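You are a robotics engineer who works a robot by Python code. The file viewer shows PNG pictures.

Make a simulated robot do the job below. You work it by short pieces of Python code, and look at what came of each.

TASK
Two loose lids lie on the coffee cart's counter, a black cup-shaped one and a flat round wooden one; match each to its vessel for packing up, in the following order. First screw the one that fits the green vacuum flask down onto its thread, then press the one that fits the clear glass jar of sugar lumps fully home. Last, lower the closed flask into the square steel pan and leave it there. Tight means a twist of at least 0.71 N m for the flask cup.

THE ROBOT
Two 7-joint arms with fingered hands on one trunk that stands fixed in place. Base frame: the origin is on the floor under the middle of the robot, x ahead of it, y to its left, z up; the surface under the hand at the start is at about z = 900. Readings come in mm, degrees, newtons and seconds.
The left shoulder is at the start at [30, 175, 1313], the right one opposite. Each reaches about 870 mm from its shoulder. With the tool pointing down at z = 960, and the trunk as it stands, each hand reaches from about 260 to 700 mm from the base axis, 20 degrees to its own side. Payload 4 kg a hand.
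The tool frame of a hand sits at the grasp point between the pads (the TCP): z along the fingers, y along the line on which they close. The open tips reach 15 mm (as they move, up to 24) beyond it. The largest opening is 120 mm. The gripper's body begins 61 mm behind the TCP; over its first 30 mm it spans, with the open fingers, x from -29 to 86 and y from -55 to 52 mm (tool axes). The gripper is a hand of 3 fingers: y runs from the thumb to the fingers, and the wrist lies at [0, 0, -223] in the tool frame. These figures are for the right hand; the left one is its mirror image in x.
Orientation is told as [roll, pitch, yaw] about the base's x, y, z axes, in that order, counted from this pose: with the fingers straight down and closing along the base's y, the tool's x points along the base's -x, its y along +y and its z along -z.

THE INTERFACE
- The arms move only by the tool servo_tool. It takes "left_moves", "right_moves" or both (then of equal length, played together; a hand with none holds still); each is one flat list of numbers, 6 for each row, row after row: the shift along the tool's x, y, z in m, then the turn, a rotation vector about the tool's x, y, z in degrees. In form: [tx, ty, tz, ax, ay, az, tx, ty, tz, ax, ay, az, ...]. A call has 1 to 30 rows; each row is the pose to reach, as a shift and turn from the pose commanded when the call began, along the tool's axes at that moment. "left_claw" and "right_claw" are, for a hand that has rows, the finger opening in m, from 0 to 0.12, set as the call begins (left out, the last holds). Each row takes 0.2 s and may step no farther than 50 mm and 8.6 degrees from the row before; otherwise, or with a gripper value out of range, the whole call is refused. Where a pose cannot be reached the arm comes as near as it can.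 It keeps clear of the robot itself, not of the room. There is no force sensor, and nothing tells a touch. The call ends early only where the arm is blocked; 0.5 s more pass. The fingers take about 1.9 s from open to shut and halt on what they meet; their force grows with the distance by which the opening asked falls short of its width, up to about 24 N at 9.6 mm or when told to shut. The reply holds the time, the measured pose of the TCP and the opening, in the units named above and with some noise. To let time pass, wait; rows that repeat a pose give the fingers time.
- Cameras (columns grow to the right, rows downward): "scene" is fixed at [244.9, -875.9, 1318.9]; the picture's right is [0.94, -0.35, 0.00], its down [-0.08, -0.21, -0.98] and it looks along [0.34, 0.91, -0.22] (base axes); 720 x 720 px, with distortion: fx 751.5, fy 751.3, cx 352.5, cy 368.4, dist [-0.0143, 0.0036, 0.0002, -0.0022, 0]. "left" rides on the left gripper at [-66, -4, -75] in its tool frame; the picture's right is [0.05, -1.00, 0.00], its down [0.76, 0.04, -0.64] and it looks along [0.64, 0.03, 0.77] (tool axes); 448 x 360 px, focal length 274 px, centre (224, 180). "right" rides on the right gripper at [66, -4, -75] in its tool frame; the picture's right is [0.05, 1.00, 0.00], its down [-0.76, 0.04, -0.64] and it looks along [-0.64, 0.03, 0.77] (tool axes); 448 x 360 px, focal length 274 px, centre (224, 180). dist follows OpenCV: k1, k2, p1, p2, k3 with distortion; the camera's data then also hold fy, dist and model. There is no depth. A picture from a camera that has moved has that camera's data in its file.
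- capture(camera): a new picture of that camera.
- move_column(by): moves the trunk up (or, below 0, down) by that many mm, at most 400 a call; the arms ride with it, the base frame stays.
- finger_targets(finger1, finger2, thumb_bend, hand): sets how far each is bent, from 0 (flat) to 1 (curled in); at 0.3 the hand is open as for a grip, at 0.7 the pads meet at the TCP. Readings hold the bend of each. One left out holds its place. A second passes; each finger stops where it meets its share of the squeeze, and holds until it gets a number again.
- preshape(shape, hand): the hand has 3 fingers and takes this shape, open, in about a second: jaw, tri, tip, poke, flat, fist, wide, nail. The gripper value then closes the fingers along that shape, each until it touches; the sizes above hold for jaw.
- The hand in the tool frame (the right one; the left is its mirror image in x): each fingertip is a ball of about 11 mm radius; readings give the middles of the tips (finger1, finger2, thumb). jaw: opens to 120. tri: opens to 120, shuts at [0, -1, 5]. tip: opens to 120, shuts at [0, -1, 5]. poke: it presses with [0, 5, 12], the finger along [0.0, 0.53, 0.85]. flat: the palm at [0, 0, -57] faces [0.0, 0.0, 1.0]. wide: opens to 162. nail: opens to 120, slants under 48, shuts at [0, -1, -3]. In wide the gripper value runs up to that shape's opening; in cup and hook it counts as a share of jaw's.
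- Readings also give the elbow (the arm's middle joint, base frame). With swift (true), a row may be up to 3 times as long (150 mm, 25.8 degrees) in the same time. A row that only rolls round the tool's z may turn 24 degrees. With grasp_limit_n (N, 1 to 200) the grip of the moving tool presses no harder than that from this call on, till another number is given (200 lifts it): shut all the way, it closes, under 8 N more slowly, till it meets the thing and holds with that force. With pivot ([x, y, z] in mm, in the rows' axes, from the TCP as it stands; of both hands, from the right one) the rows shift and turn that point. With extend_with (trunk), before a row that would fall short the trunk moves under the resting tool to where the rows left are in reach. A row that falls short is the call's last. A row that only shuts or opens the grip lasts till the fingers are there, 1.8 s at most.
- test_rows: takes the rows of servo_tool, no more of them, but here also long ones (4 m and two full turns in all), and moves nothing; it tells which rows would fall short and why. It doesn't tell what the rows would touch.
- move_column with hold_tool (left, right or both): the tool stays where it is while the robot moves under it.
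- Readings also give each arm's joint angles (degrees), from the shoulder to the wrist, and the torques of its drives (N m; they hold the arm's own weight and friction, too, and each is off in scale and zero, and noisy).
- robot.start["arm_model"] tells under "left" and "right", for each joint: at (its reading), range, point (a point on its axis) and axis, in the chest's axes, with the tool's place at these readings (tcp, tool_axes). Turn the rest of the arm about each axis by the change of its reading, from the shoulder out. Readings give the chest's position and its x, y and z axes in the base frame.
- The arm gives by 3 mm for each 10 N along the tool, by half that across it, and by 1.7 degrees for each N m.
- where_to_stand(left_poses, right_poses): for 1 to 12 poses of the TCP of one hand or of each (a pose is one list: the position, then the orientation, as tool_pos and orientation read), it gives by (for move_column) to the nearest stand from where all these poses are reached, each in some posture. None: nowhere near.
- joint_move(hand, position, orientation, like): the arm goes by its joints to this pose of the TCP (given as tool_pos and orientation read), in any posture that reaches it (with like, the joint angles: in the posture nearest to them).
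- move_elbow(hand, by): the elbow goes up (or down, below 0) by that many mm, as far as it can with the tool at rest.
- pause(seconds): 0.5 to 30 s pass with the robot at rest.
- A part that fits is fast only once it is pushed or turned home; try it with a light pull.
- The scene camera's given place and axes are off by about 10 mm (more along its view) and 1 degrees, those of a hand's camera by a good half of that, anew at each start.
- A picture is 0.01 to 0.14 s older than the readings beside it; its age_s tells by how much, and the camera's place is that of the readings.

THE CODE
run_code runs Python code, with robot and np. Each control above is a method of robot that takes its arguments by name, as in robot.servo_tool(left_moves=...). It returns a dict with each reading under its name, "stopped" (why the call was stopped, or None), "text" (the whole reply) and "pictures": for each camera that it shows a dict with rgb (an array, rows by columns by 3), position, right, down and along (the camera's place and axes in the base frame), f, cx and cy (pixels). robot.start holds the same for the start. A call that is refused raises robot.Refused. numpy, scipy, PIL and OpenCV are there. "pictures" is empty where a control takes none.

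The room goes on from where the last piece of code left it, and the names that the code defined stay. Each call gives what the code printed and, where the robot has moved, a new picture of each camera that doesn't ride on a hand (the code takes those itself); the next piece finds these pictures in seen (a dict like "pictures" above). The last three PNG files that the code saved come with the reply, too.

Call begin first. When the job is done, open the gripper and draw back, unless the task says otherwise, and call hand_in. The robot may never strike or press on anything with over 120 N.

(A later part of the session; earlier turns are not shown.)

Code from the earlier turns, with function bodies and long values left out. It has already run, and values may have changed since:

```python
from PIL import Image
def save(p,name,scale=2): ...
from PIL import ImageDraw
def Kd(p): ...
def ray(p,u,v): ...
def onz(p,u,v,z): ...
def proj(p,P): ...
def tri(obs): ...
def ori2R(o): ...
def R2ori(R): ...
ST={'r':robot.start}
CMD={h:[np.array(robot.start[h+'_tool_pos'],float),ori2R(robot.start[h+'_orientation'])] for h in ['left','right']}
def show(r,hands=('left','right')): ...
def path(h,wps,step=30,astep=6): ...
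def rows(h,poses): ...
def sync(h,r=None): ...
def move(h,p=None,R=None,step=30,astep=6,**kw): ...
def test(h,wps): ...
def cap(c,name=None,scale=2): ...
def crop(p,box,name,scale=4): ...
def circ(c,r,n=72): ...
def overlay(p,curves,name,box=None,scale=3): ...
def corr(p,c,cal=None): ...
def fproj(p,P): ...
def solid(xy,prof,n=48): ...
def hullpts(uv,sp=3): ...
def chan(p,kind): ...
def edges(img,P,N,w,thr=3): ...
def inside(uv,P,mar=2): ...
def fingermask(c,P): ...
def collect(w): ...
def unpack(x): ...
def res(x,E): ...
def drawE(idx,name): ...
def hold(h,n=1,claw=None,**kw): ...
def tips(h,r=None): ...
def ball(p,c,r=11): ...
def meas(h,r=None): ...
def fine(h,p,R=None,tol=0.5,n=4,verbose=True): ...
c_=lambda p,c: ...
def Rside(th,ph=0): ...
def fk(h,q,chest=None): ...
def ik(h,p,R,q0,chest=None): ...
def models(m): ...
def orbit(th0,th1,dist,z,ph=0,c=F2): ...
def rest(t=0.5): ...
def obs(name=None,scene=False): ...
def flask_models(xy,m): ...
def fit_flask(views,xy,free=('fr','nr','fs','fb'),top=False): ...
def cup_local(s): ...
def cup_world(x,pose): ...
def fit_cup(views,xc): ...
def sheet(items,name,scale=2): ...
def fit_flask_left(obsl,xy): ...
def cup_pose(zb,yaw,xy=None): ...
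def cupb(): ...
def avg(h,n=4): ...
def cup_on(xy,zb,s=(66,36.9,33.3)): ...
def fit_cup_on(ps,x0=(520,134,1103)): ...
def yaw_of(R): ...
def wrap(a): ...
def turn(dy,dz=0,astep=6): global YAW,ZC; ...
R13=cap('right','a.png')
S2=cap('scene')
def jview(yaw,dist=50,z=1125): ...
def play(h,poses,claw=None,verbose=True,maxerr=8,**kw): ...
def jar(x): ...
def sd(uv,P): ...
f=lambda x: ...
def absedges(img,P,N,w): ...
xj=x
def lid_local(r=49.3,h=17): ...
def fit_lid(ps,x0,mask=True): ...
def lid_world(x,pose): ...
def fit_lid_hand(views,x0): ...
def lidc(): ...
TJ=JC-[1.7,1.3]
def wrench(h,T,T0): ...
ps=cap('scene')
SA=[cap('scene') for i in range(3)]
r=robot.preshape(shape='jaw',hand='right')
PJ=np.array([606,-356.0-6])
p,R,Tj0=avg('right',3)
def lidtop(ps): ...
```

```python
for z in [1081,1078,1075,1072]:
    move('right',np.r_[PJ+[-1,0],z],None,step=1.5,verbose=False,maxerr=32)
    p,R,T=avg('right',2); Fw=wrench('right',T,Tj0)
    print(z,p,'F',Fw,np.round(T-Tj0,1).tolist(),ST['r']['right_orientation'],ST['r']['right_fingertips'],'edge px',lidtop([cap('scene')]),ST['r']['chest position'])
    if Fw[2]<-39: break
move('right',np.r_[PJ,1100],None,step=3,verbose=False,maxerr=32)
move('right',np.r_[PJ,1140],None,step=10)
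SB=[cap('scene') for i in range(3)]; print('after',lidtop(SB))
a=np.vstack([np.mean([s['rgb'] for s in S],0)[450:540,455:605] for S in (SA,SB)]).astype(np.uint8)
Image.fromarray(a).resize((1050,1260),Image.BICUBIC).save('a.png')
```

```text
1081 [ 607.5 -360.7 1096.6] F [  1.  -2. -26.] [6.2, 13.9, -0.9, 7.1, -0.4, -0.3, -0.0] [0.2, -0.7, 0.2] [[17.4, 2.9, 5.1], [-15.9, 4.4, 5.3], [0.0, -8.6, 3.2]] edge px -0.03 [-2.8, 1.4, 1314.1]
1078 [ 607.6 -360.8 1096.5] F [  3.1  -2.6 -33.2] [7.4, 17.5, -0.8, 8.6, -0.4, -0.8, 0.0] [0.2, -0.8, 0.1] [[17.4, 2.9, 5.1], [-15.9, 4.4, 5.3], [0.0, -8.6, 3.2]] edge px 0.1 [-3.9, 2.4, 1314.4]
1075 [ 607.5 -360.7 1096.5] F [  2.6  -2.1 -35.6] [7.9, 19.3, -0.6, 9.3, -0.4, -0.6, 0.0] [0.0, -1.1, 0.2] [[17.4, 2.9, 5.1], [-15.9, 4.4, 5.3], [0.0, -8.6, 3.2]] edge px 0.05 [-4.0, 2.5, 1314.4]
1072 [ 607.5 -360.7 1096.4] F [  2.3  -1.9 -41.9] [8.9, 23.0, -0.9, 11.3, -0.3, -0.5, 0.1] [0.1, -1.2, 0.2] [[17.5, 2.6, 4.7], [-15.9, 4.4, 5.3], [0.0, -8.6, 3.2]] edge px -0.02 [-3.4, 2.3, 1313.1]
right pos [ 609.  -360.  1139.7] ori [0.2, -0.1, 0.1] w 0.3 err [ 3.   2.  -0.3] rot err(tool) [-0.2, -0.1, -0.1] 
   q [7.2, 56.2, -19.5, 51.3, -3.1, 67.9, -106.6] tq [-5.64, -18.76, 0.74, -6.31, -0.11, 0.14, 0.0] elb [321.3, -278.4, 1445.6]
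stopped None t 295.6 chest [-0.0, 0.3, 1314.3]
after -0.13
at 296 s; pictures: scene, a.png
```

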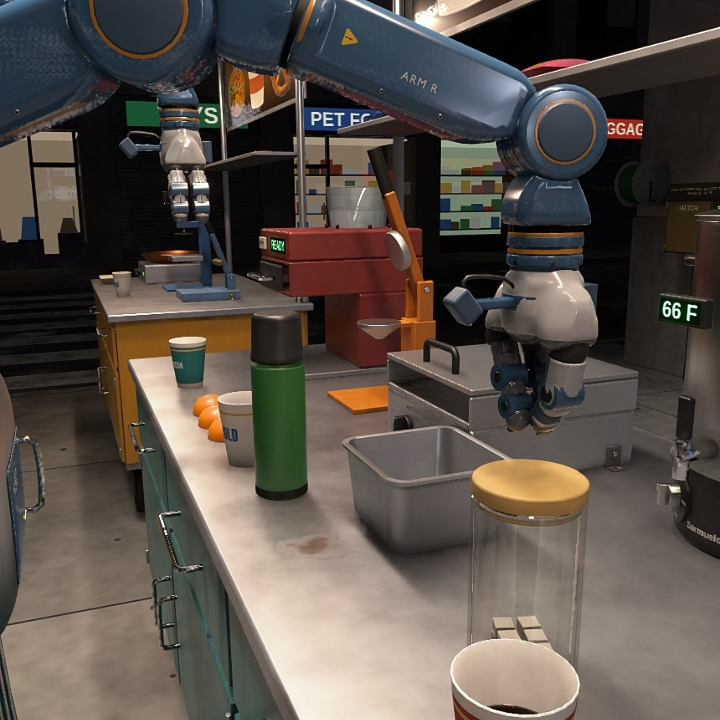

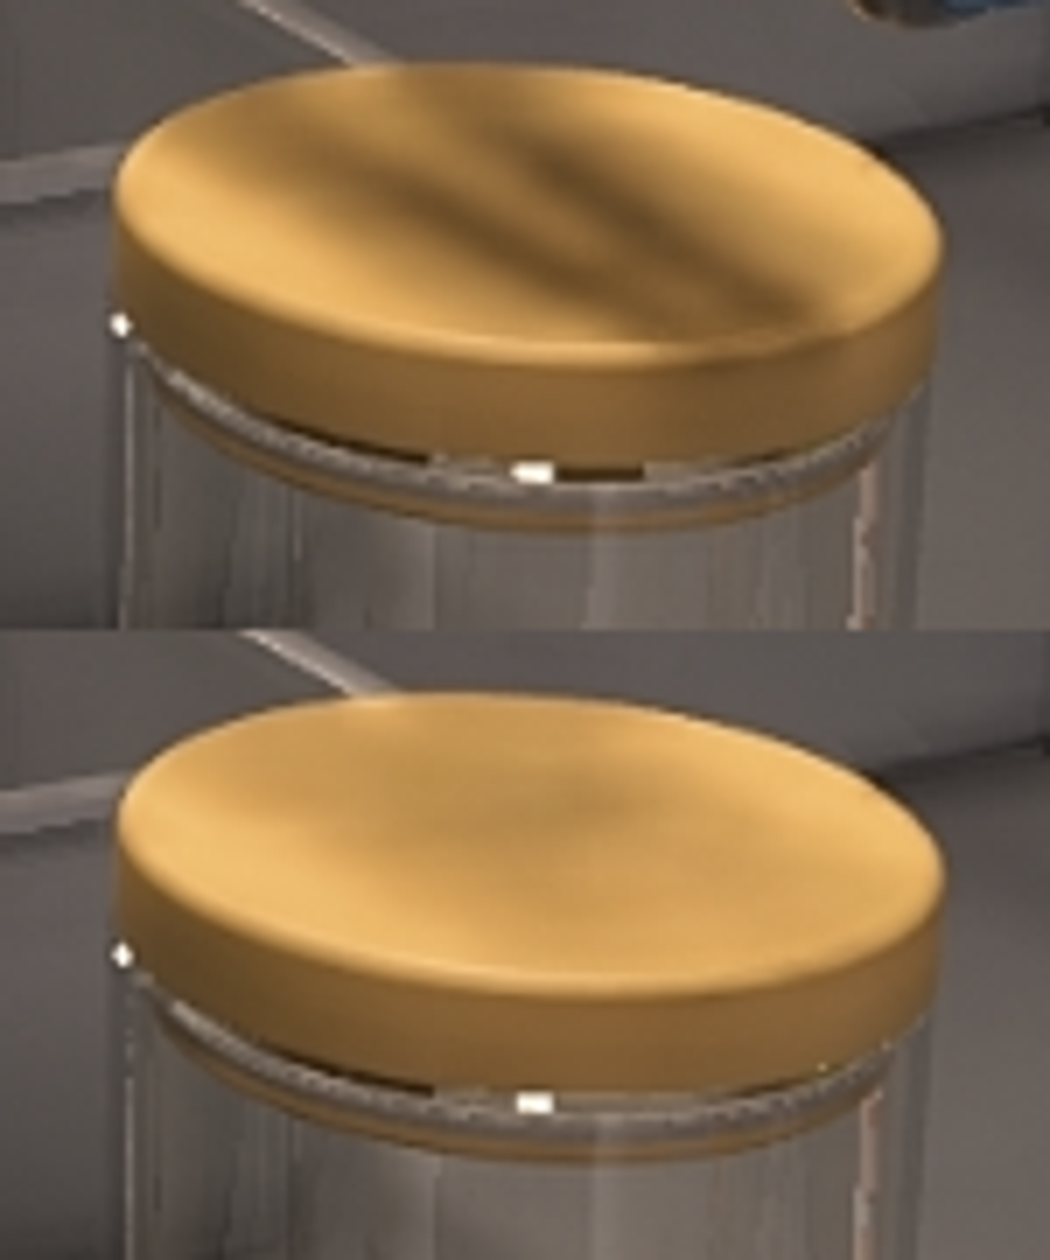

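```python
hold('right',9,claw=120,verbose=False)
ps=[cap('right') for i in range(3)]
xl=fit_lid(ps,[606,-355.5,1079.7,49.7])
CMD['right'][0]=CMD['right'][0]+[1.3,0.8,0]
TL=xl[:2]-[0,1.0]
move('right',np.r_[TL,1095],None,step=12,verbose=False)
move('right',np.r_[TL,1077],None,step=5)
hold('right',8,claw=0,grasp_limit_n=4,verbose=False)
hold('right',4,claw=0,grasp_limit_n=200)
p0,R,Tj1=avg('right',3); SC=cap('scene')
for dz in [3,6]:
    move('right',np.r_[TL,1077+dz],None,step=1,verbose=False)
    p,R,T=avg('right',3); print(dz,p-p0,wrench('right',T,Tj1),ST['r']['right_width'])
SD=cap('scene')
a=np.hstack([S['rgb'][440:680,455:605] for S in (SC,SD)])
im=Image.fromarray(a).resize((1500,1200),Image.BICUBIC); dr=ImageDraw.Draw(im)
for v in (385,885): dr.line([0,v,1500,v],fill=(255,0,0))
im.save('a.png')
```

```text
lid [606.4, -354.92, 1079.7, 49.84] 0.27184453354411
right pos [ 605.3 -356.4 1074.7] ori [0.3, 0.0, 0.1] w 119.8 err [-1.1 -0.5 -2.3] rot err(tool) [-0.3, 0.0, -0.1] 
   q [8.0, 60.9, -20.9, 54.0, -0.9, 60.5, -107.3] tq [-5.56, -19.58, 0.81, -5.66, -0.09, -0.02, -0.02] elb [331.9, -273.3, 1421.1]
stopped None t 302.7 chest [1.0, -0.8, 1310.6]
right pos [ 605.1 -356.7 1074.4] ori [0.4, 0.0, 0.1] w 90.8 err [-1.3 -0.8 -2.6] rot err(tool) [-0.4, 0.0, -0.1] 
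   q [8.1, 60.9, -20.8, 53.9, -0.8, 60.6, -107.4] tq [-6.21, -19.65, 1.59, -5.63, -0.1, 0.03, 0.01] elb [331.9, -273.3, 1421.1]
stopped None t 306.6 chest [1.1, -0.9, 1310.6]
3 [ 0.6 -0.9  3.9] [ 0.3  0.1 -0.3] 90.6
6 [0.6 1.  8.1] [-0.  -0.3 -1. ] 90.5
at 313 s; pictures: scene, a.png
```

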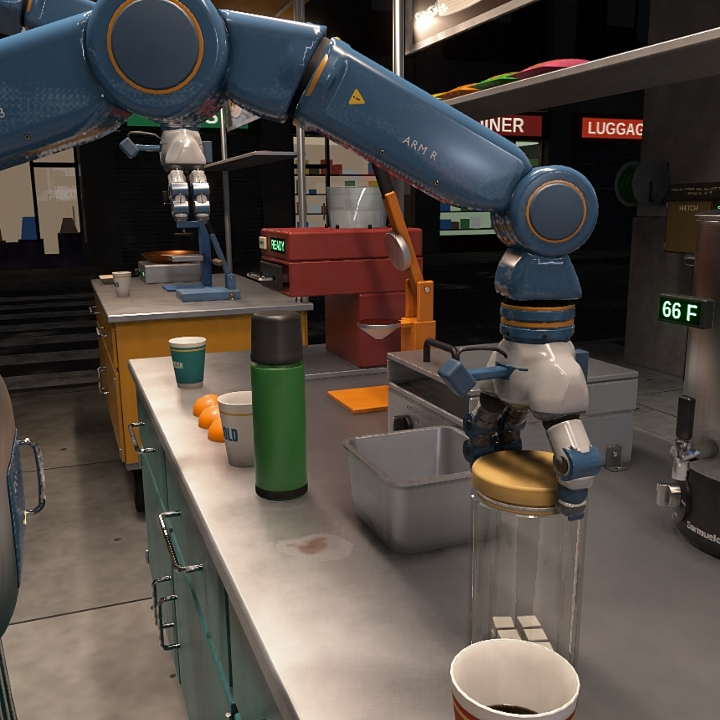

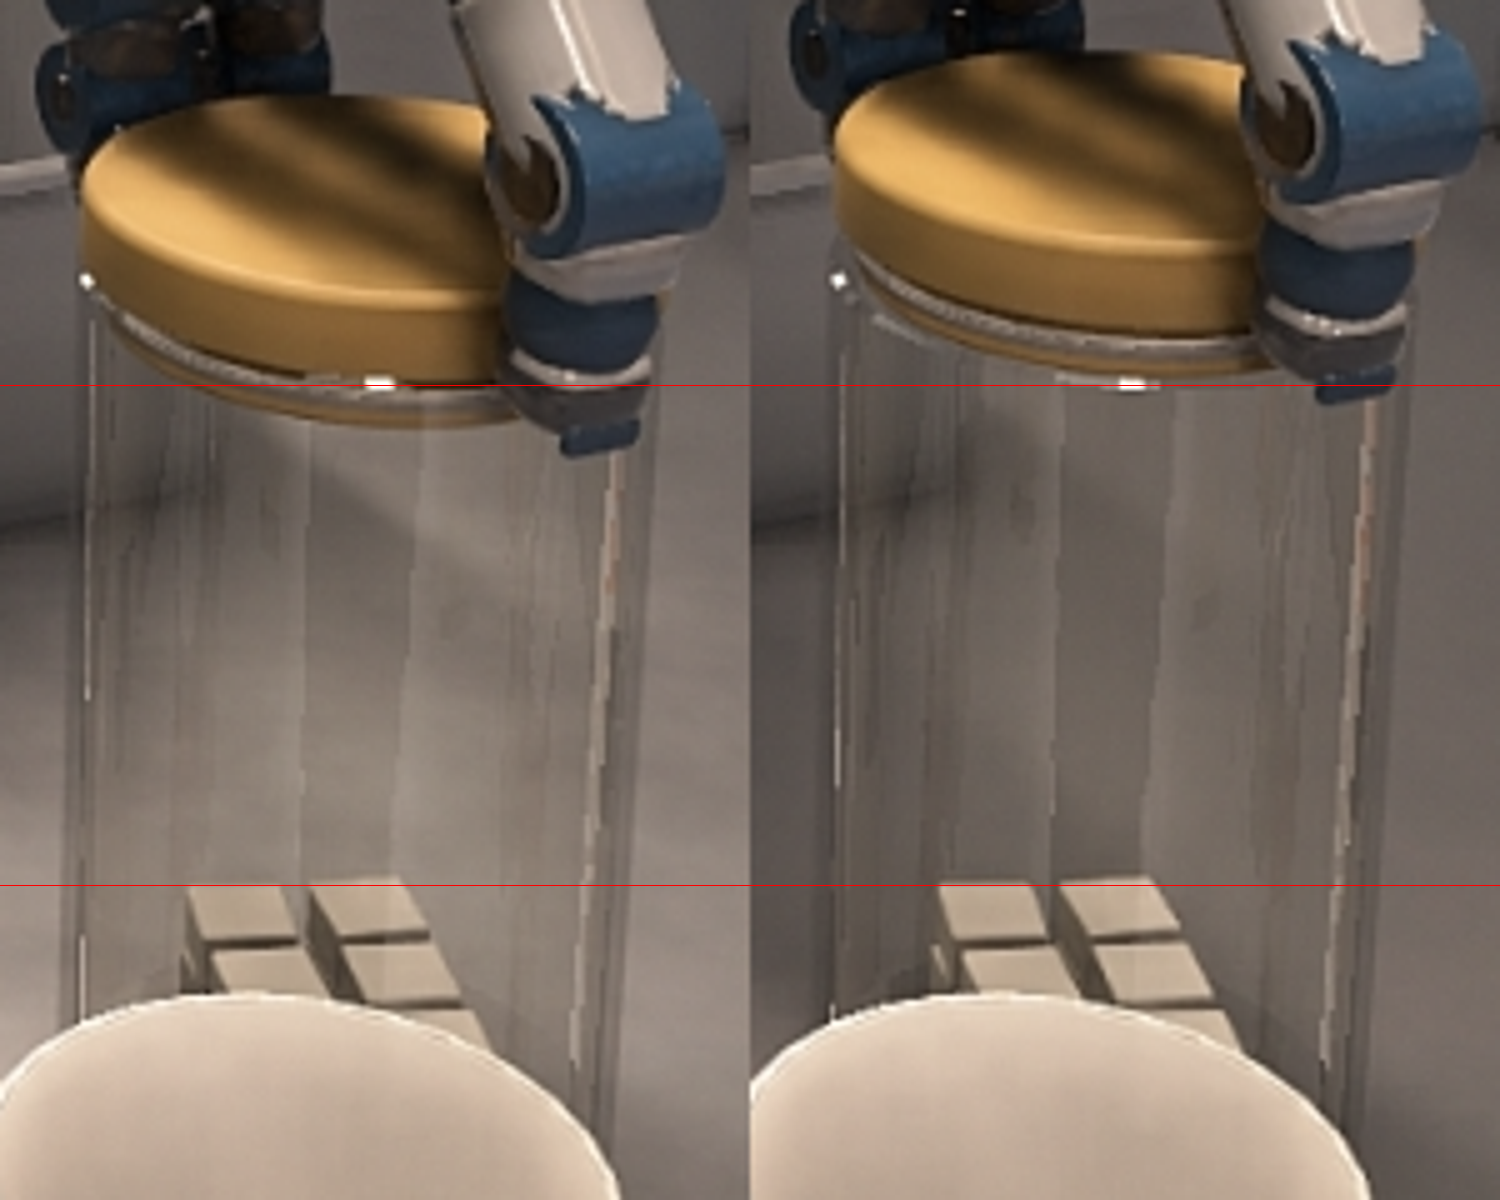

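```python
import matplotlib
def scan(z1,dz=0.4,T0=None,fmax=15):
    out=[]; z=CMD['right'][0][2]; n=int(abs(z1-z)/dz)
    for i in range(n):
        z+=np.sign(z1-z)*dz
        r=move('right',np.r_[CMD['right'][0][:2],z],None,verbose=False,maxerr=32); r2=rest()
        T=(np.array(r['right_joint torques'])+r2['right_joint torques'])/2; p,R=meas('right'); Fw=wrench('right',T,T0)
        out.append(np.r_[z,p,Fw]); print(np.round(out[-1],1).tolist())
        if abs(Fw[2])>fmax: break
    return np.array(out)
p,R,Tf=avg('right',8); print(p,CMD['right'][0])
sc1=scan(1070,T0=Tf)
```

```text
Traceback (most recent call last):
  File "code51", line 2, in <module>
    import matplotlib
ModuleNotFoundError: No module named 'matplotlib'
at 313 s; pictures: none, as the robot has not moved
```

```python
def scan(z1,dz=0.4,T0=None,fmax=15):
    out=[]; z=CMD['right'][0][2]; n=int(abs(z1-z)/dz)
    for i in range(n):
        z+=np.sign(z1-z)*dz
        r=move('right',np.r_[CMD['right'][0][:2],z],None,verbose=False,maxerr=32); r2=rest()
        T=(np.array(r['right_joint torques'])+r2['right_joint torques'])/2; p,R=meas('right'); Fw=wrench('right',T,T0)
        out.append(np.r_[z,p,Fw]); print(np.round(out[-1],1).tolist())
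        if abs(Fw[2])>fmax: break
    return np.array(out)
p,R,Tf=avg('right',8); print(p,CMD['right'][0])
sc1=scan(1068,T0=Tf)
```

```text
[ 605.8 -355.8 1082.5] [ 606.4 -355.9 1083. ]
[1082.6, 605.0, -357.4, 1081.9, -0.1, -0.3, 0.5]
[1082.2, 606.9, -356.2, 1081.4, -0.4, -0.2, -0.1]
[1081.8, 605.0, -357.4, 1080.9, -0.6, -0.3, 0.6]
[1081.4, 604.9, -357.4, 1080.8, -0.4, -0.5, 0.5]
[1081.0, 604.9, -357.4, 1080.8, -0.8, -0.2, -0.1]
[1080.6, 606.4, -357.0, 1080.6, -0.3, -0.3, 0.3]
[1080.2, 606.5, -357.1, 1080.2, 0.7, -0.1, -0.2]
[1079.8, 606.6, -357.1, 1080.2, 0.5, 0.1, -0.1]
[1079.4, 605.5, -356.6, 1077.5, -0.1, 0.0, -0.3]
[1079.0, 607.8, -357.2, 1076.0, 0.3, 0.1, 0.2]
[1078.6, 607.8, -357.2, 1076.1, 0.4, 0.1, -0.3]
[1078.2, 606.0, -357.7, 1077.8, -0.6, -0.1, -0.3]
[1077.8, 606.8, -356.6, 1078.0, -0.8, 0.3, 0.3]
[1077.4, 606.7, -356.5, 1077.9, -0.4, -0.4, 0.1]
[1077.0, 607.2, -356.7, 1077.5, 0.4, -0.0, -0.3]
[1076.6, 607.2, -357.0, 1076.2, 0.3, 0.5, 0.0]
[1076.2, 606.8, -356.1, 1075.6, 0.5, -0.0, -0.1]
[1075.8, 605.4, -357.0, 1074.6, -0.1, 0.0, 0.3]
[1075.4, 606.1, -355.8, 1073.6, -0.2, 0.0, -0.4]
[1075.0, 606.3, -355.8, 1073.3, 0.0, -0.0, -1.1]
[1074.6, 606.5, -355.8, 1073.2, 0.4, -0.3, -1.3]
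[1074.2, 606.5, -355.8, 1073.2, 0.4, -0.1, -0.5]
[1073.8, 606.4, -355.8, 1073.2, 0.5, -0.3, -1.2]
[1073.4, 606.6, -355.9, 1072.7, 1.2, 0.1, -3.7]
[1073.0, 606.6, -355.9, 1072.7, 0.9, -0.1, -2.7]
[1072.6, 606.2, -355.5, 1072.6, -0.4, 0.3, -3.1]
[1072.2, 606.5, -356.7, 1073.3, -0.7, 0.2, -5.1]
[1071.8, 606.7, -356.6, 1073.2, -0.6, -0.0, -4.5]
[1071.4, 607.0, -356.6, 1073.2, 0.1, 0.0, -5.9]
[1071.0, 607.0, -356.6, 1073.2, 0.1, 0.3, -5.1]
[1070.6, 607.0, -357.0, 1073.1, 0.4, -0.6, -7.0]
[1070.2, 605.3, -355.1, 1072.6, 0.3, -1.1, -6.9]
[1069.8, 605.3, -355.1, 1072.6, 0.7, -1.2, -8.9]
[1069.4, 605.3, -355.1, 1072.6, 0.4, -1.0, -8.6]
[1069.0, 605.3, -355.1, 1072.6, 0.8, -1.3, -8.4]
[1068.6, 605.3, -355.1, 1072.6, 0.5, -1.2, -8.1]
[1068.2, 605.3, -355.2, 1072.5, 1.0, -1.1, -11.1]
at 350 s; pictures: scene
```

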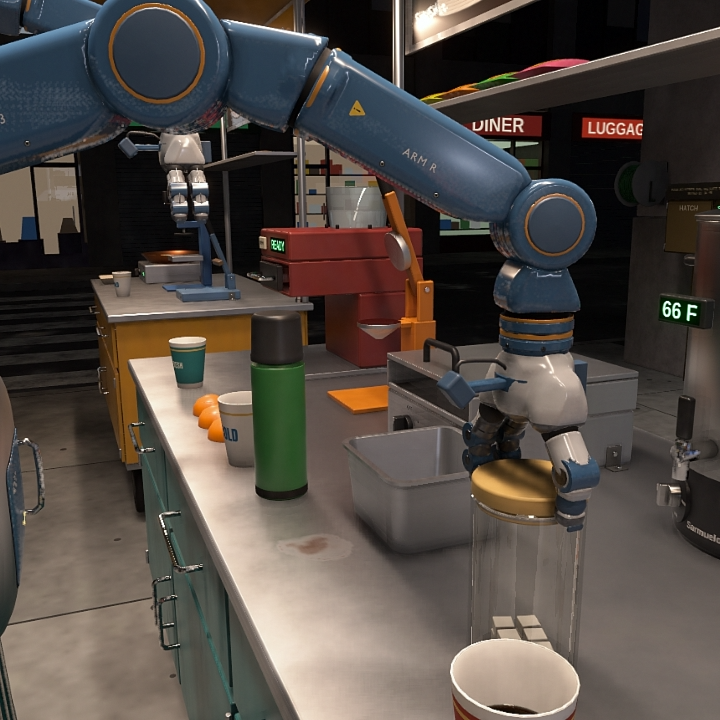

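```python
sc2=scan(1058,dz=1.5,T0=Tf,fmax=25)
SE=cap('scene')
print('up')
move('right',np.r_[CMD['right'][0][:2],1070],None,step=2,verbose=False,maxerr=32)
sc3=scan(1079,dz=0.5,T0=Tf,fmax=12)
SF=cap('scene')
a=np.hstack([S['rgb'][440:680,455:605] for S in (SE,SF)])
im=Image.fromarray(a).resize((1500,1200),Image.BICUBIC); dr=ImageDraw.Draw(im)
for v in (385,885): dr.line([0,v,1500,v],fill=(255,0,0))
im.save('a.png')
```

```text
[1066.7, 605.3, -355.2, 1072.4, 1.5, -0.8, -14.3]
[1065.2, 605.3, -355.2, 1072.3, 1.8, -1.4, -15.3]
[1063.7, 605.4, -355.2, 1072.2, 2.1, -1.0, -17.4]
[1062.2, 606.5, -355.8, 1072.2, 2.0, 0.0, -20.0]
[1060.7, 606.6, -355.8, 1071.0, 2.8, -0.3, -21.1]
[1059.2, 606.5, -356.0, 1069.0, 2.5, -1.2, -21.1]
up
[1070.5, 606.0, -357.3, 1071.0, 0.9, 0.0, -3.9]
[1071.0, 605.8, -357.4, 1071.1, 1.0, 0.4, -3.3]
[1071.5, 606.2, -356.7, 1071.4, 0.6, 1.0, -1.9]
[1072.0, 606.3, -356.9, 1071.4, 0.5, 0.7, -1.8]
[1072.5, 606.3, -356.9, 1071.4, 0.5, 0.7, -1.4]
[1073.0, 605.4, -357.5, 1071.3, 0.8, -0.4, -1.5]
[1073.5, 605.3, -357.5, 1071.3, 0.9, -0.3, -1.6]
[1074.0, 606.9, -356.1, 1071.5, 0.3, 0.5, -0.1]
[1074.5, 605.3, -356.9, 1072.2, -0.4, -0.1, 3.6]
[1075.0, 606.8, -357.3, 1071.6, -0.5, -0.4, 3.0]
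[1075.5, 606.8, -357.2, 1074.4, -0.6, 0.1, 0.0]
[1076.0, 605.9, -356.9, 1076.2, -0.4, -0.2, -0.0]
[1076.5, 606.0, -357.0, 1076.0, -0.1, 0.2, -0.3]
[1077.0, 605.9, -356.9, 1076.1, -0.6, -0.3, 0.2]
[1077.5, 605.0, -355.4, 1076.4, -0.1, -0.0, -0.1]
[1078.0, 606.7, -355.5, 1076.2, -0.6, -0.2, -0.9]
[1078.5, 606.3, -355.2, 1076.7, -0.5, -0.2, -0.3]
[1079.0, 604.9, -357.3, 1076.6, -0.3, -0.3, 0.3]
at 374 s; pictures: scene, a.png
```

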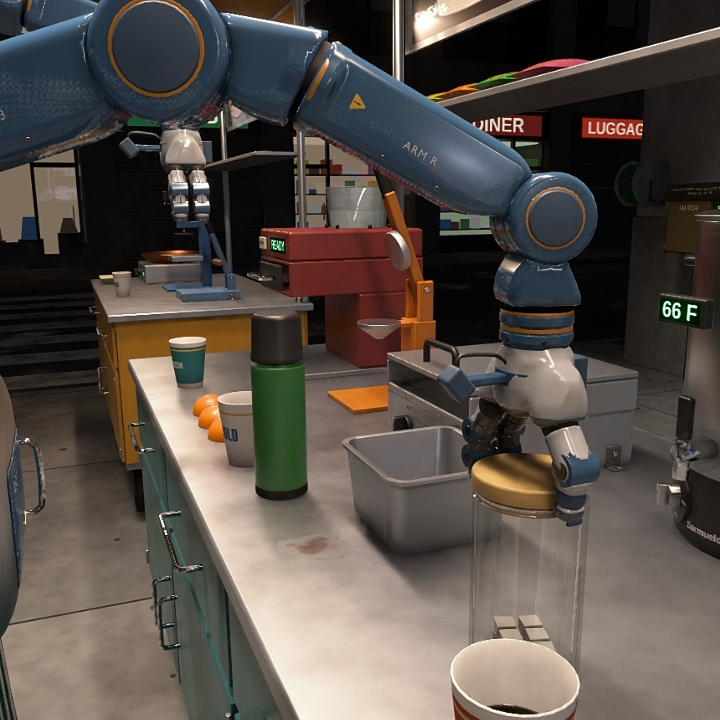

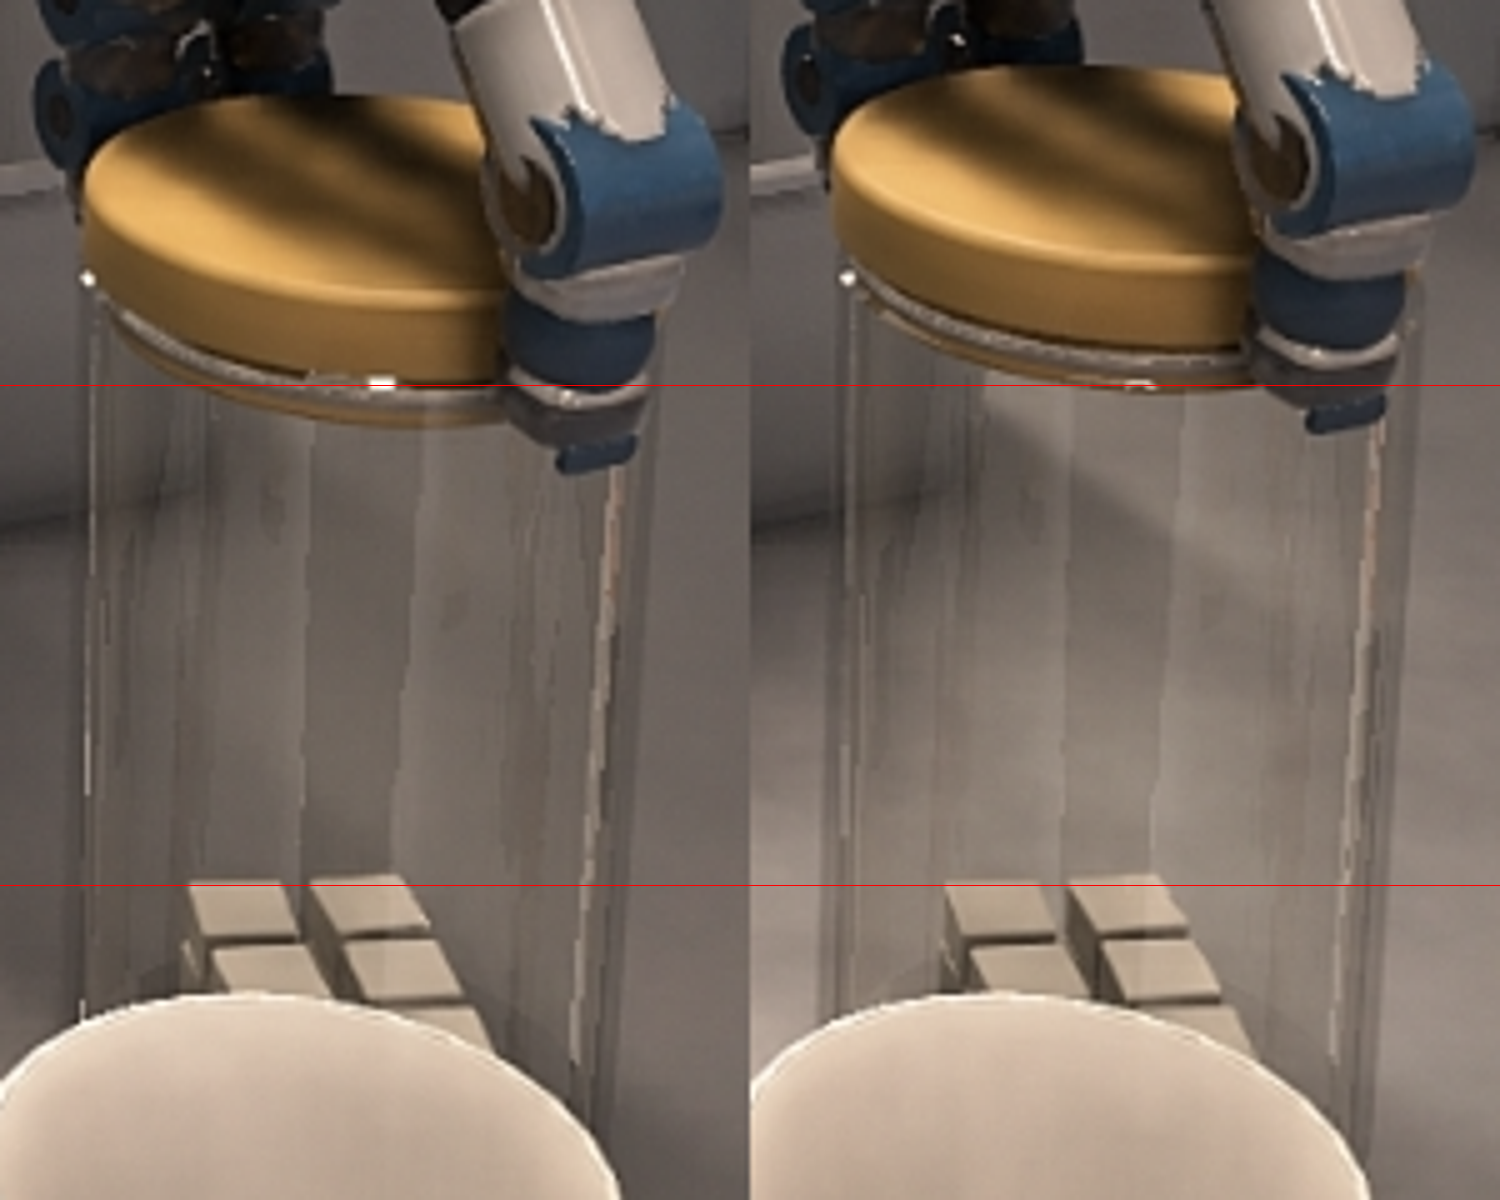

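```python
move('right',np.r_[606.3,-356.3,1071.5],None,step=1,verbose=False)
p,R,T=avg('right',2); print(p,wrench('right',T,Tf))
hold('right',3,claw=103,verbose=False)
hold('right',3,claw=120,verbose=False)
move('right',np.r_[606,-356,1140],None,step=12,verbose=False)
ps=[cap('right') for i in range(3)]
xl=fit_lid(ps,[606,-355.5,1079.7,49.7])
def press(xy,fmax=38):
    hold('right',10,claw=0,grasp_limit_n=200,verbose=False)
    P=np.array(xy)+[0,-3.5]
    move('right',np.r_[P,1105],None,step=8,verbose=False)
    p,R,T0=avg('right',3)
    for z in [1097,1091,1085,1079,1075,1072]:
        move('right',np.r_[P,z],None,step=1.5,verbose=False,maxerr=32)
        p,R,T=avg('right',2); Fw=wrench('right',T,T0)
        print(z,p,'F',Fw,ST['r']['right_fingertips'],'edge px',lidtop([cap('scene')]))
        if Fw[2]<-fmax: break
    move('right',np.r_[P,1100],None,step=3,verbose=False,maxerr=32)
    move('right',np.r_[xy,1140],None,step=10,verbose=False)
    hold('right',9,claw=120,verbose=False)
press(xl[:2])
ps=[cap('right') for i in range(3)]
xl=fit_lid(ps,[606,-355.5,1079.7,49.7])
crop(cap('scene'),(450,440,610,560),'a.png',7)
```

```text
[ 607.6 -356.7 1071.5] [-0.6  0.3 -0.4]
lid [609.78, -354.16, 1079.71, 50.04] 0.2991008796080479
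1097 [ 609.  -358.4 1097.6] F [-0.5 -0.7 -2.6] [[16.5, 4.5, 4.8], [-16.0, 5.0, 6.0], [0.2, -8.3, 2.7]] edge px -0.58
1091 [ 609.5 -357.7 1096.4] F [ 1.3 -0.8 -9.8] [[16.9, 4.1, 5.7], [-16.4, 3.3, 4.1], [0.2, -8.3, 2.7]] edge px -0.45
1085 [ 609.4 -357.6 1096.2] F [  2.2  -1.3 -20.7] [[16.9, 4.1, 5.7], [-16.4, 3.3, 4.1], [0.2, -8.3, 2.7]] edge px 0.11
1079 [ 609.4 -357.5 1096.1] F [  3.6  -1.5 -30.4] [[17.9, 3.0, 5.1], [-16.4, 3.3, 4.1], [0.2, -8.3, 2.7]] edge px 0.04
1075 [ 609.4 -357.4 1096. ] F [  4.3  -1.  -37.4] [[17.9, 3.0, 5.1], [-16.4, 3.3, 4.1], [0.2, -8.3, 2.7]] edge px -0.09
1072 [ 609.6 -357.5 1096. ] F [  6.3  -1.7 -42.6] [[17.9, 3.0, 5.1], [-16.4, 3.3, 4.1], [0.2, -8.3, 2.7]] edge px -0.24
lid [608.76, -354.41, 1079.7, 50.25] 0.29333730819769244
at 408 s; pictures: scene, a.png
```

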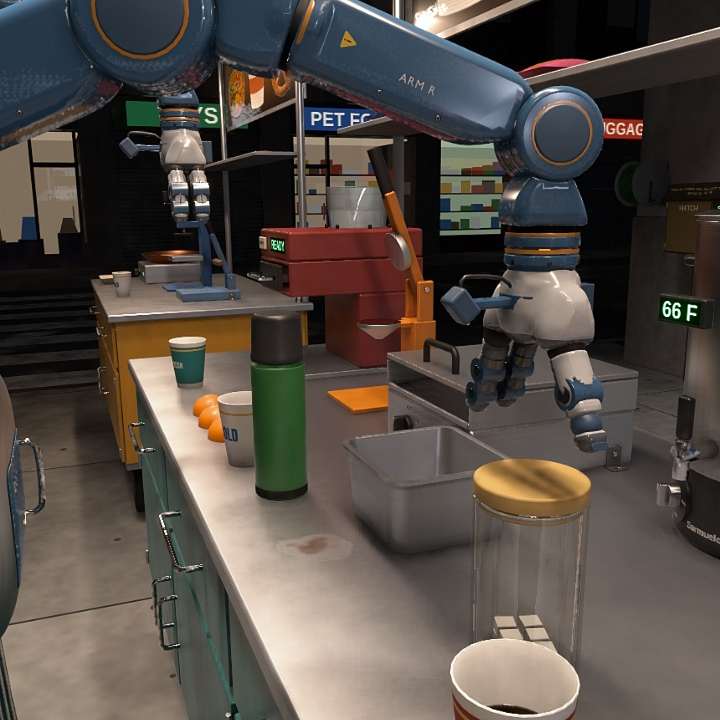

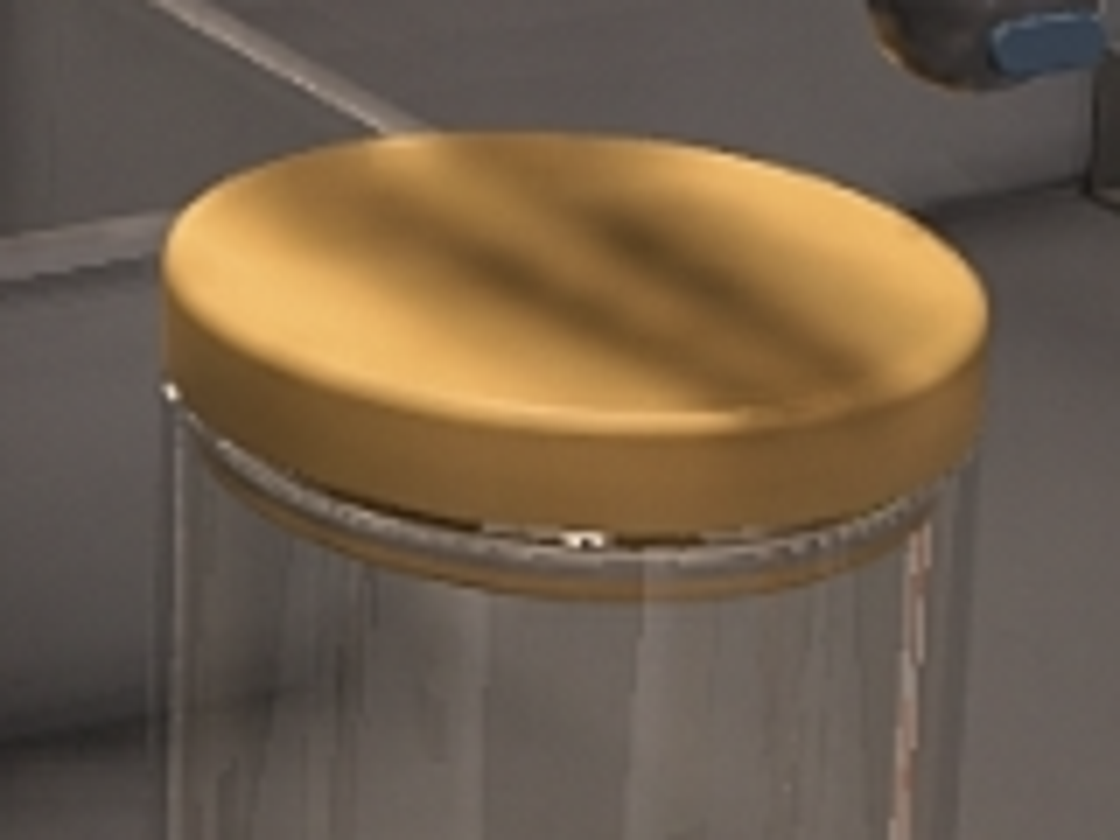

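```python
TL=np.array([608.8,-355.2])
move('right',np.r_[TL,1095],None,step=12,verbose=False)
move('right',np.r_[TL,1079],None,step=5)
p,R,Te=avg('right',8); print(p)
hold('right',9,claw=0,grasp_limit_n=4,verbose=False)
hold('right',4,claw=0,grasp_limit_n=9)
p0,R,Tj1=avg('right',4); print(p0,wrench('right',Tj1,Te)); SC=cap('scene')
z=1079
for i in range(18):
    z+=0.4
    r=move('right',np.r_[TL,z],None,verbose=False); p,R,T=avg('right',3); Fw=wrench('right',T,Te)
    print(round(z,1),p,Fw,'edge',lidtop([cap('scene')]))
    if Fw[2]>3.0 or p[2]-p0[2]>4: break
SD=cap('scene')
a=np.hstack([S['rgb'][440:680,455:605] for S in (SC,SD)])
im=Image.fromarray(a).resize((1500,1200),Image.BICUBIC); dr=ImageDraw.Draw(im)
for v in (385,885): dr.line([0,v,1500,v],fill=(255,0,0))
im.save('a.png')
```

```text
right pos [ 609.1 -356.  1077.7] ori [0.1, 0.0, 0.1] w 119.4 err [ 0.3 -0.8 -1.3] rot err(tool) [-0.1, 0.0, -0.1] 
   q [8.3, 61.4, -20.2, 52.2, -1.5, 61.9, -106.8] tq [-5.96, -20.01, 0.73, -5.11, -0.08, 0.06, -0.01] elb [334.1, -271.1, 1416.9]
stopped None t 410.9 chest [1.6, 0.1, 1311.7]
[ 609.  -356.2 1077.9]
right pos [ 609.2 -355.7 1077.9] ori [0.0, 0.0, 0.1] w 94.4 err [ 0.4 -0.5 -1.1] rot err(tool) [0.0, -0.0, -0.1] 
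   q [8.2, 61.2, -20.2, 52.4, -1.5, 61.7, -106.8] tq [-5.79, -19.3, 0.98, -5.66, 0.01, 0.27, 0.0] elb [333.2, -272.2, 1413.7]
stopped None t 419.0 chest [1.7, -0.1, 1311.7]
[ 609.2 -355.7 1077.9] [-0.5  0.8  0.9]
1079.4 [ 609.2 -355.5 1078.1] [ 1.1 -0.3  1.8] edge 0.06
1079.8 [ 608.9 -355.2 1078.3] [0.2 0.2 3.6] edge 0.22
at 426 s; pictures: scene, a.png
```

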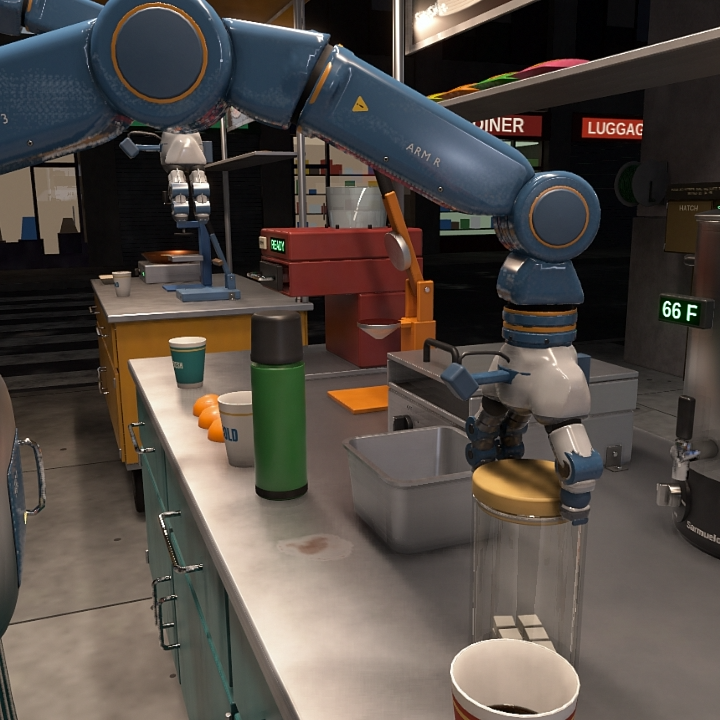

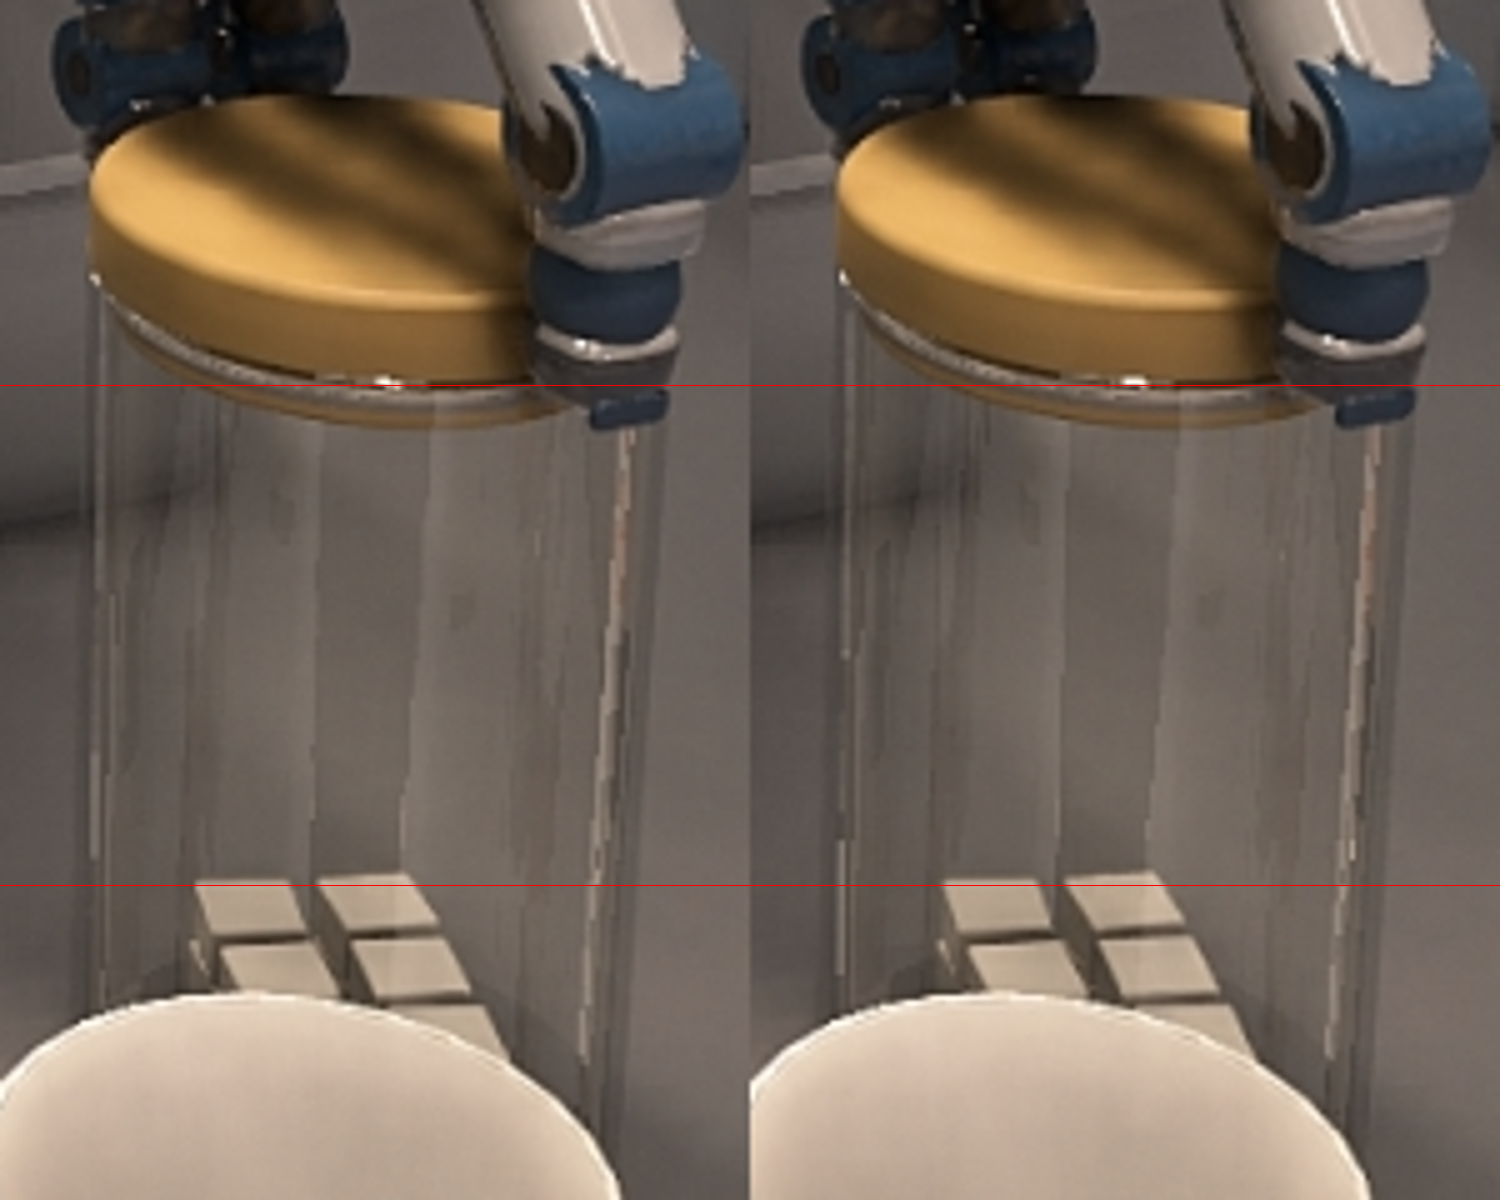

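```python
p,R,T=avg('right',14); print('pull now',p,wrench('right',T,Te),'lid weight alone',wrench('right',Tf,Te), 'edge',lidtop([cap('scene') for i in range(3)]))
move('right',np.r_[TL,1077],None,step=1,verbose=False)
p,R,T=avg('right',3); print(p,wrench('right',T,Te))
hold('right',3,claw=104,verbose=False)
hold('right',3,claw=120,verbose=False)
move('right',np.r_[TL,1140],None,step=12,verbose=False)
ps=[cap('right') for i in range(3)]
xl=fit_lid(ps,[608,-355,1079.7,49.7])
```

```text
pull now [ 609.  -355.2 1078.3] [0.  0.1 3.8] lid weight alone [0.4 0.2 0.6] edge 0.18
[ 608.2 -356.1 1077.8] [-1.4 -1.1 -2. ]
lid [608.58, -354.94, 1079.7, 50.04] 0.3008863884283741
at 440 s; pictures: scene
```

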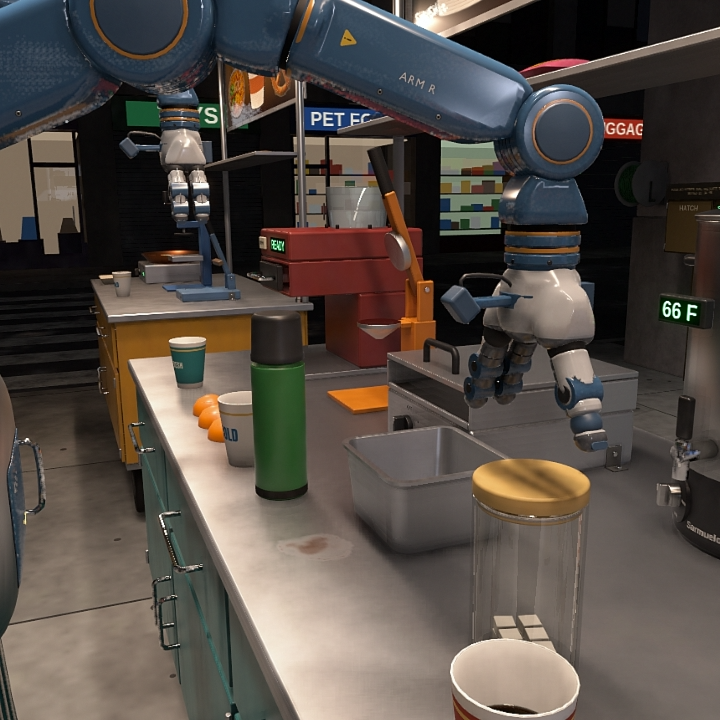

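```python
press(xl[:2],fmax=34)
crop(cap('scene'),(450,440,610,560),'a.png',7)
move('right',[560,-250,1230],ori2R([0,0,-40]),verbose=False)
move('right',[500,-130,1250],ori2R([0,0,-142]),astep=8,verbose=False)
move('right',[490,-20,1200],Rside(38,45),astep=6)
P1=cap('right','b.png')
```

```text
1097 [ 607.5 -359.7 1095.3] F [-0.6  0.3 -0.2] [[16.2, 3.4, 4.5], [-18.3, 2.7, 4.6], [-0.6, -5.8, 2.3]] edge px -0.28
1091 [ 608.8 -359.6 1095.9] F [  0.6  -0.9 -10.8] [[16.2, 3.4, 4.5], [-18.3, 2.7, 4.6], [-0.6, -5.8, 2.3]] edge px -0.21
1085 [ 608.9 -359.5 1095.8] F [  1.8  -0.7 -19.3] [[17.5, 2.2, 3.4], [-16.8, 3.0, 4.7], [-0.6, -5.8, 2.3]] edge px -0.26
1079 [ 608.9 -359.4 1095.7] F [  2.6  -0.9 -29.9] [[16.8, 1.9, 4.0], [-16.7, 3.3, 4.2], [-0.6, -5.8, 2.3]] edge px -0.01
1075 [ 608.8 -359.3 1095.6] F [  2.    0.1 -38. ] [[16.8, 1.9, 4.0], [-16.7, 3.3, 4.2], [-0.6, -5.8, 2.3]] edge px -0.08
right pos [ 489.   -20.4 1200.1] ori [0.0, 45.0, -142.1] w 119.5 err [-1.  -0.4  0.1] rot err(tool) [-0.07, -0.0, 0.07] 
   q [22.2, 31.6, 39.5, 128.9, 51.6, -17.2, -2.6] tq [-2.9, -11.79, 4.95, -4.29, -0.43, 0.03, -0.04] elb [222.6, -317.9, 1546.5]
stopped None t 473.7 chest [0.9, -0.3, 1312.3]
at 474 s; pictures: scene, a.png, b.png
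```

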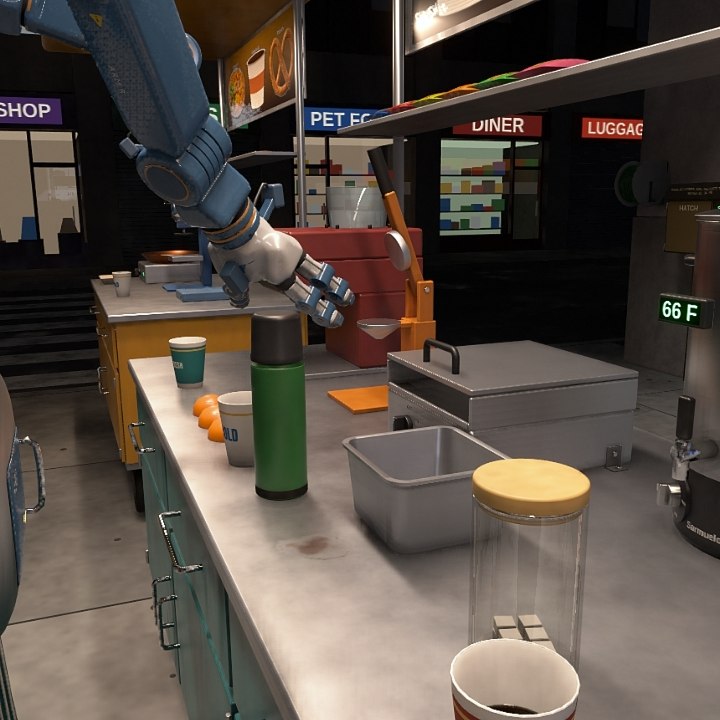

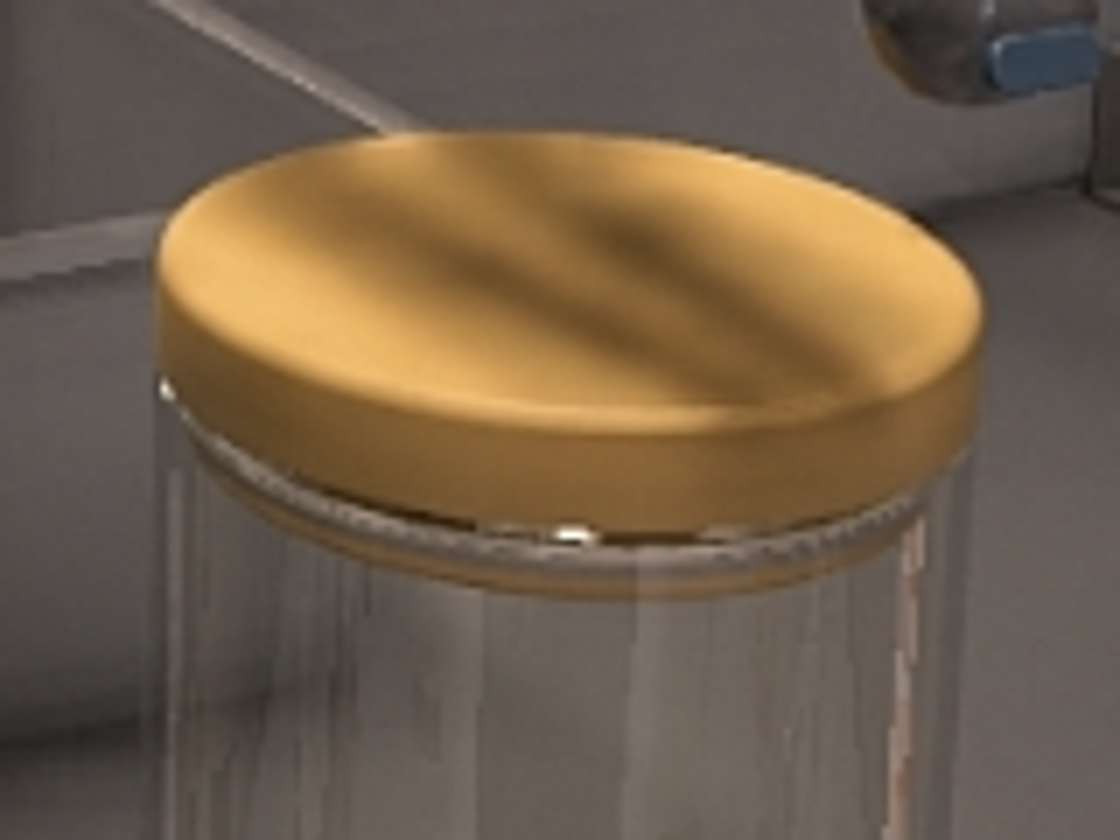

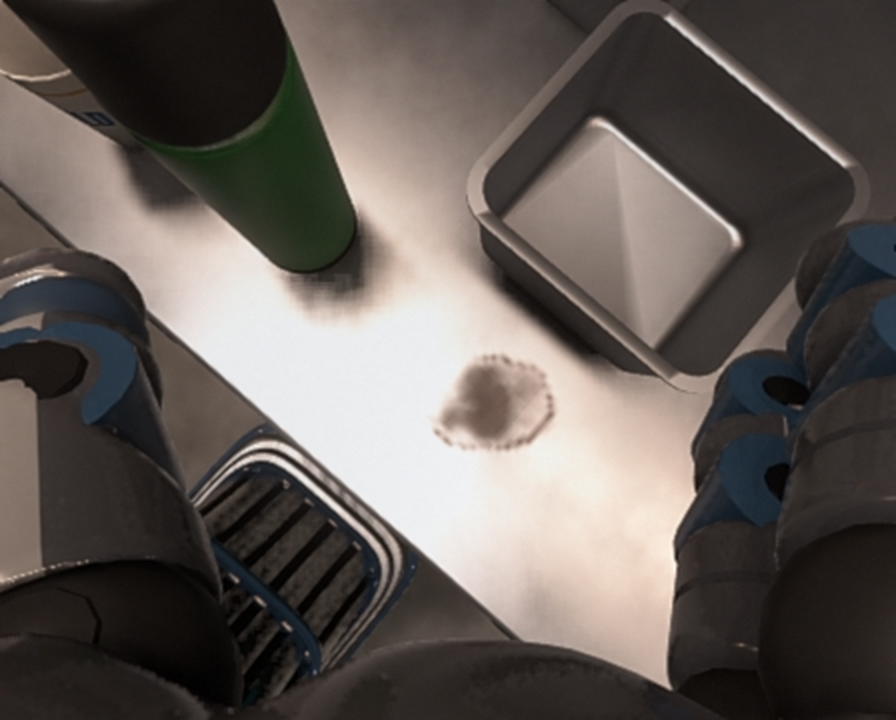

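```python
r=rest(); print(r['right_fingertips'],r['right_bend'],r['right_width'])
r=robot.preshape(shape='jaw',hand='right'); ST['r']=r; r=rest(1); print(r['right_fingertips'],r['right_bend'],r['right_width'])
P2=cap('right','a.png')
q=corr(P1,'right')
print([onz(q,u/2,v/2,1000) for u,v in [(466,195),(650,-3),(872,190),(690,392)]])
print([onz(q,u/2,v/2,906) for u,v in [(598,118),(742,242)]])
xfl=fit_flask([(R13,'right'),(S2,'scene')],[518,133],free=('fr',))
```

```text
[[14.1, 69.9, 4.2], [-15.4, 67.0, 7.0], [-0.5, -72.4, 3.4]] [0.3, 0.3, 0.27] 119.5
[[14.1, 69.9, 4.2], [-15.4, 67.0, 7.0], [-0.5, -72.4, 3.4]] [0.3, 0.3, 0.27] 119.5
[array([ 580.2,   38.7, 1000. ]), array([ 744.5,   35.1, 1000. ]), array([ 740.3, -137.8, 1000. ]), array([ 577.2, -129. , 1000. ])]
[array([725.1,  21.1, 906. ]), array([ 723.2, -122.5,  906. ])]
flask [515.97, 132.22, 36.77] 0.1772434093537072
at 476 s; pictures: scene, a.png
```

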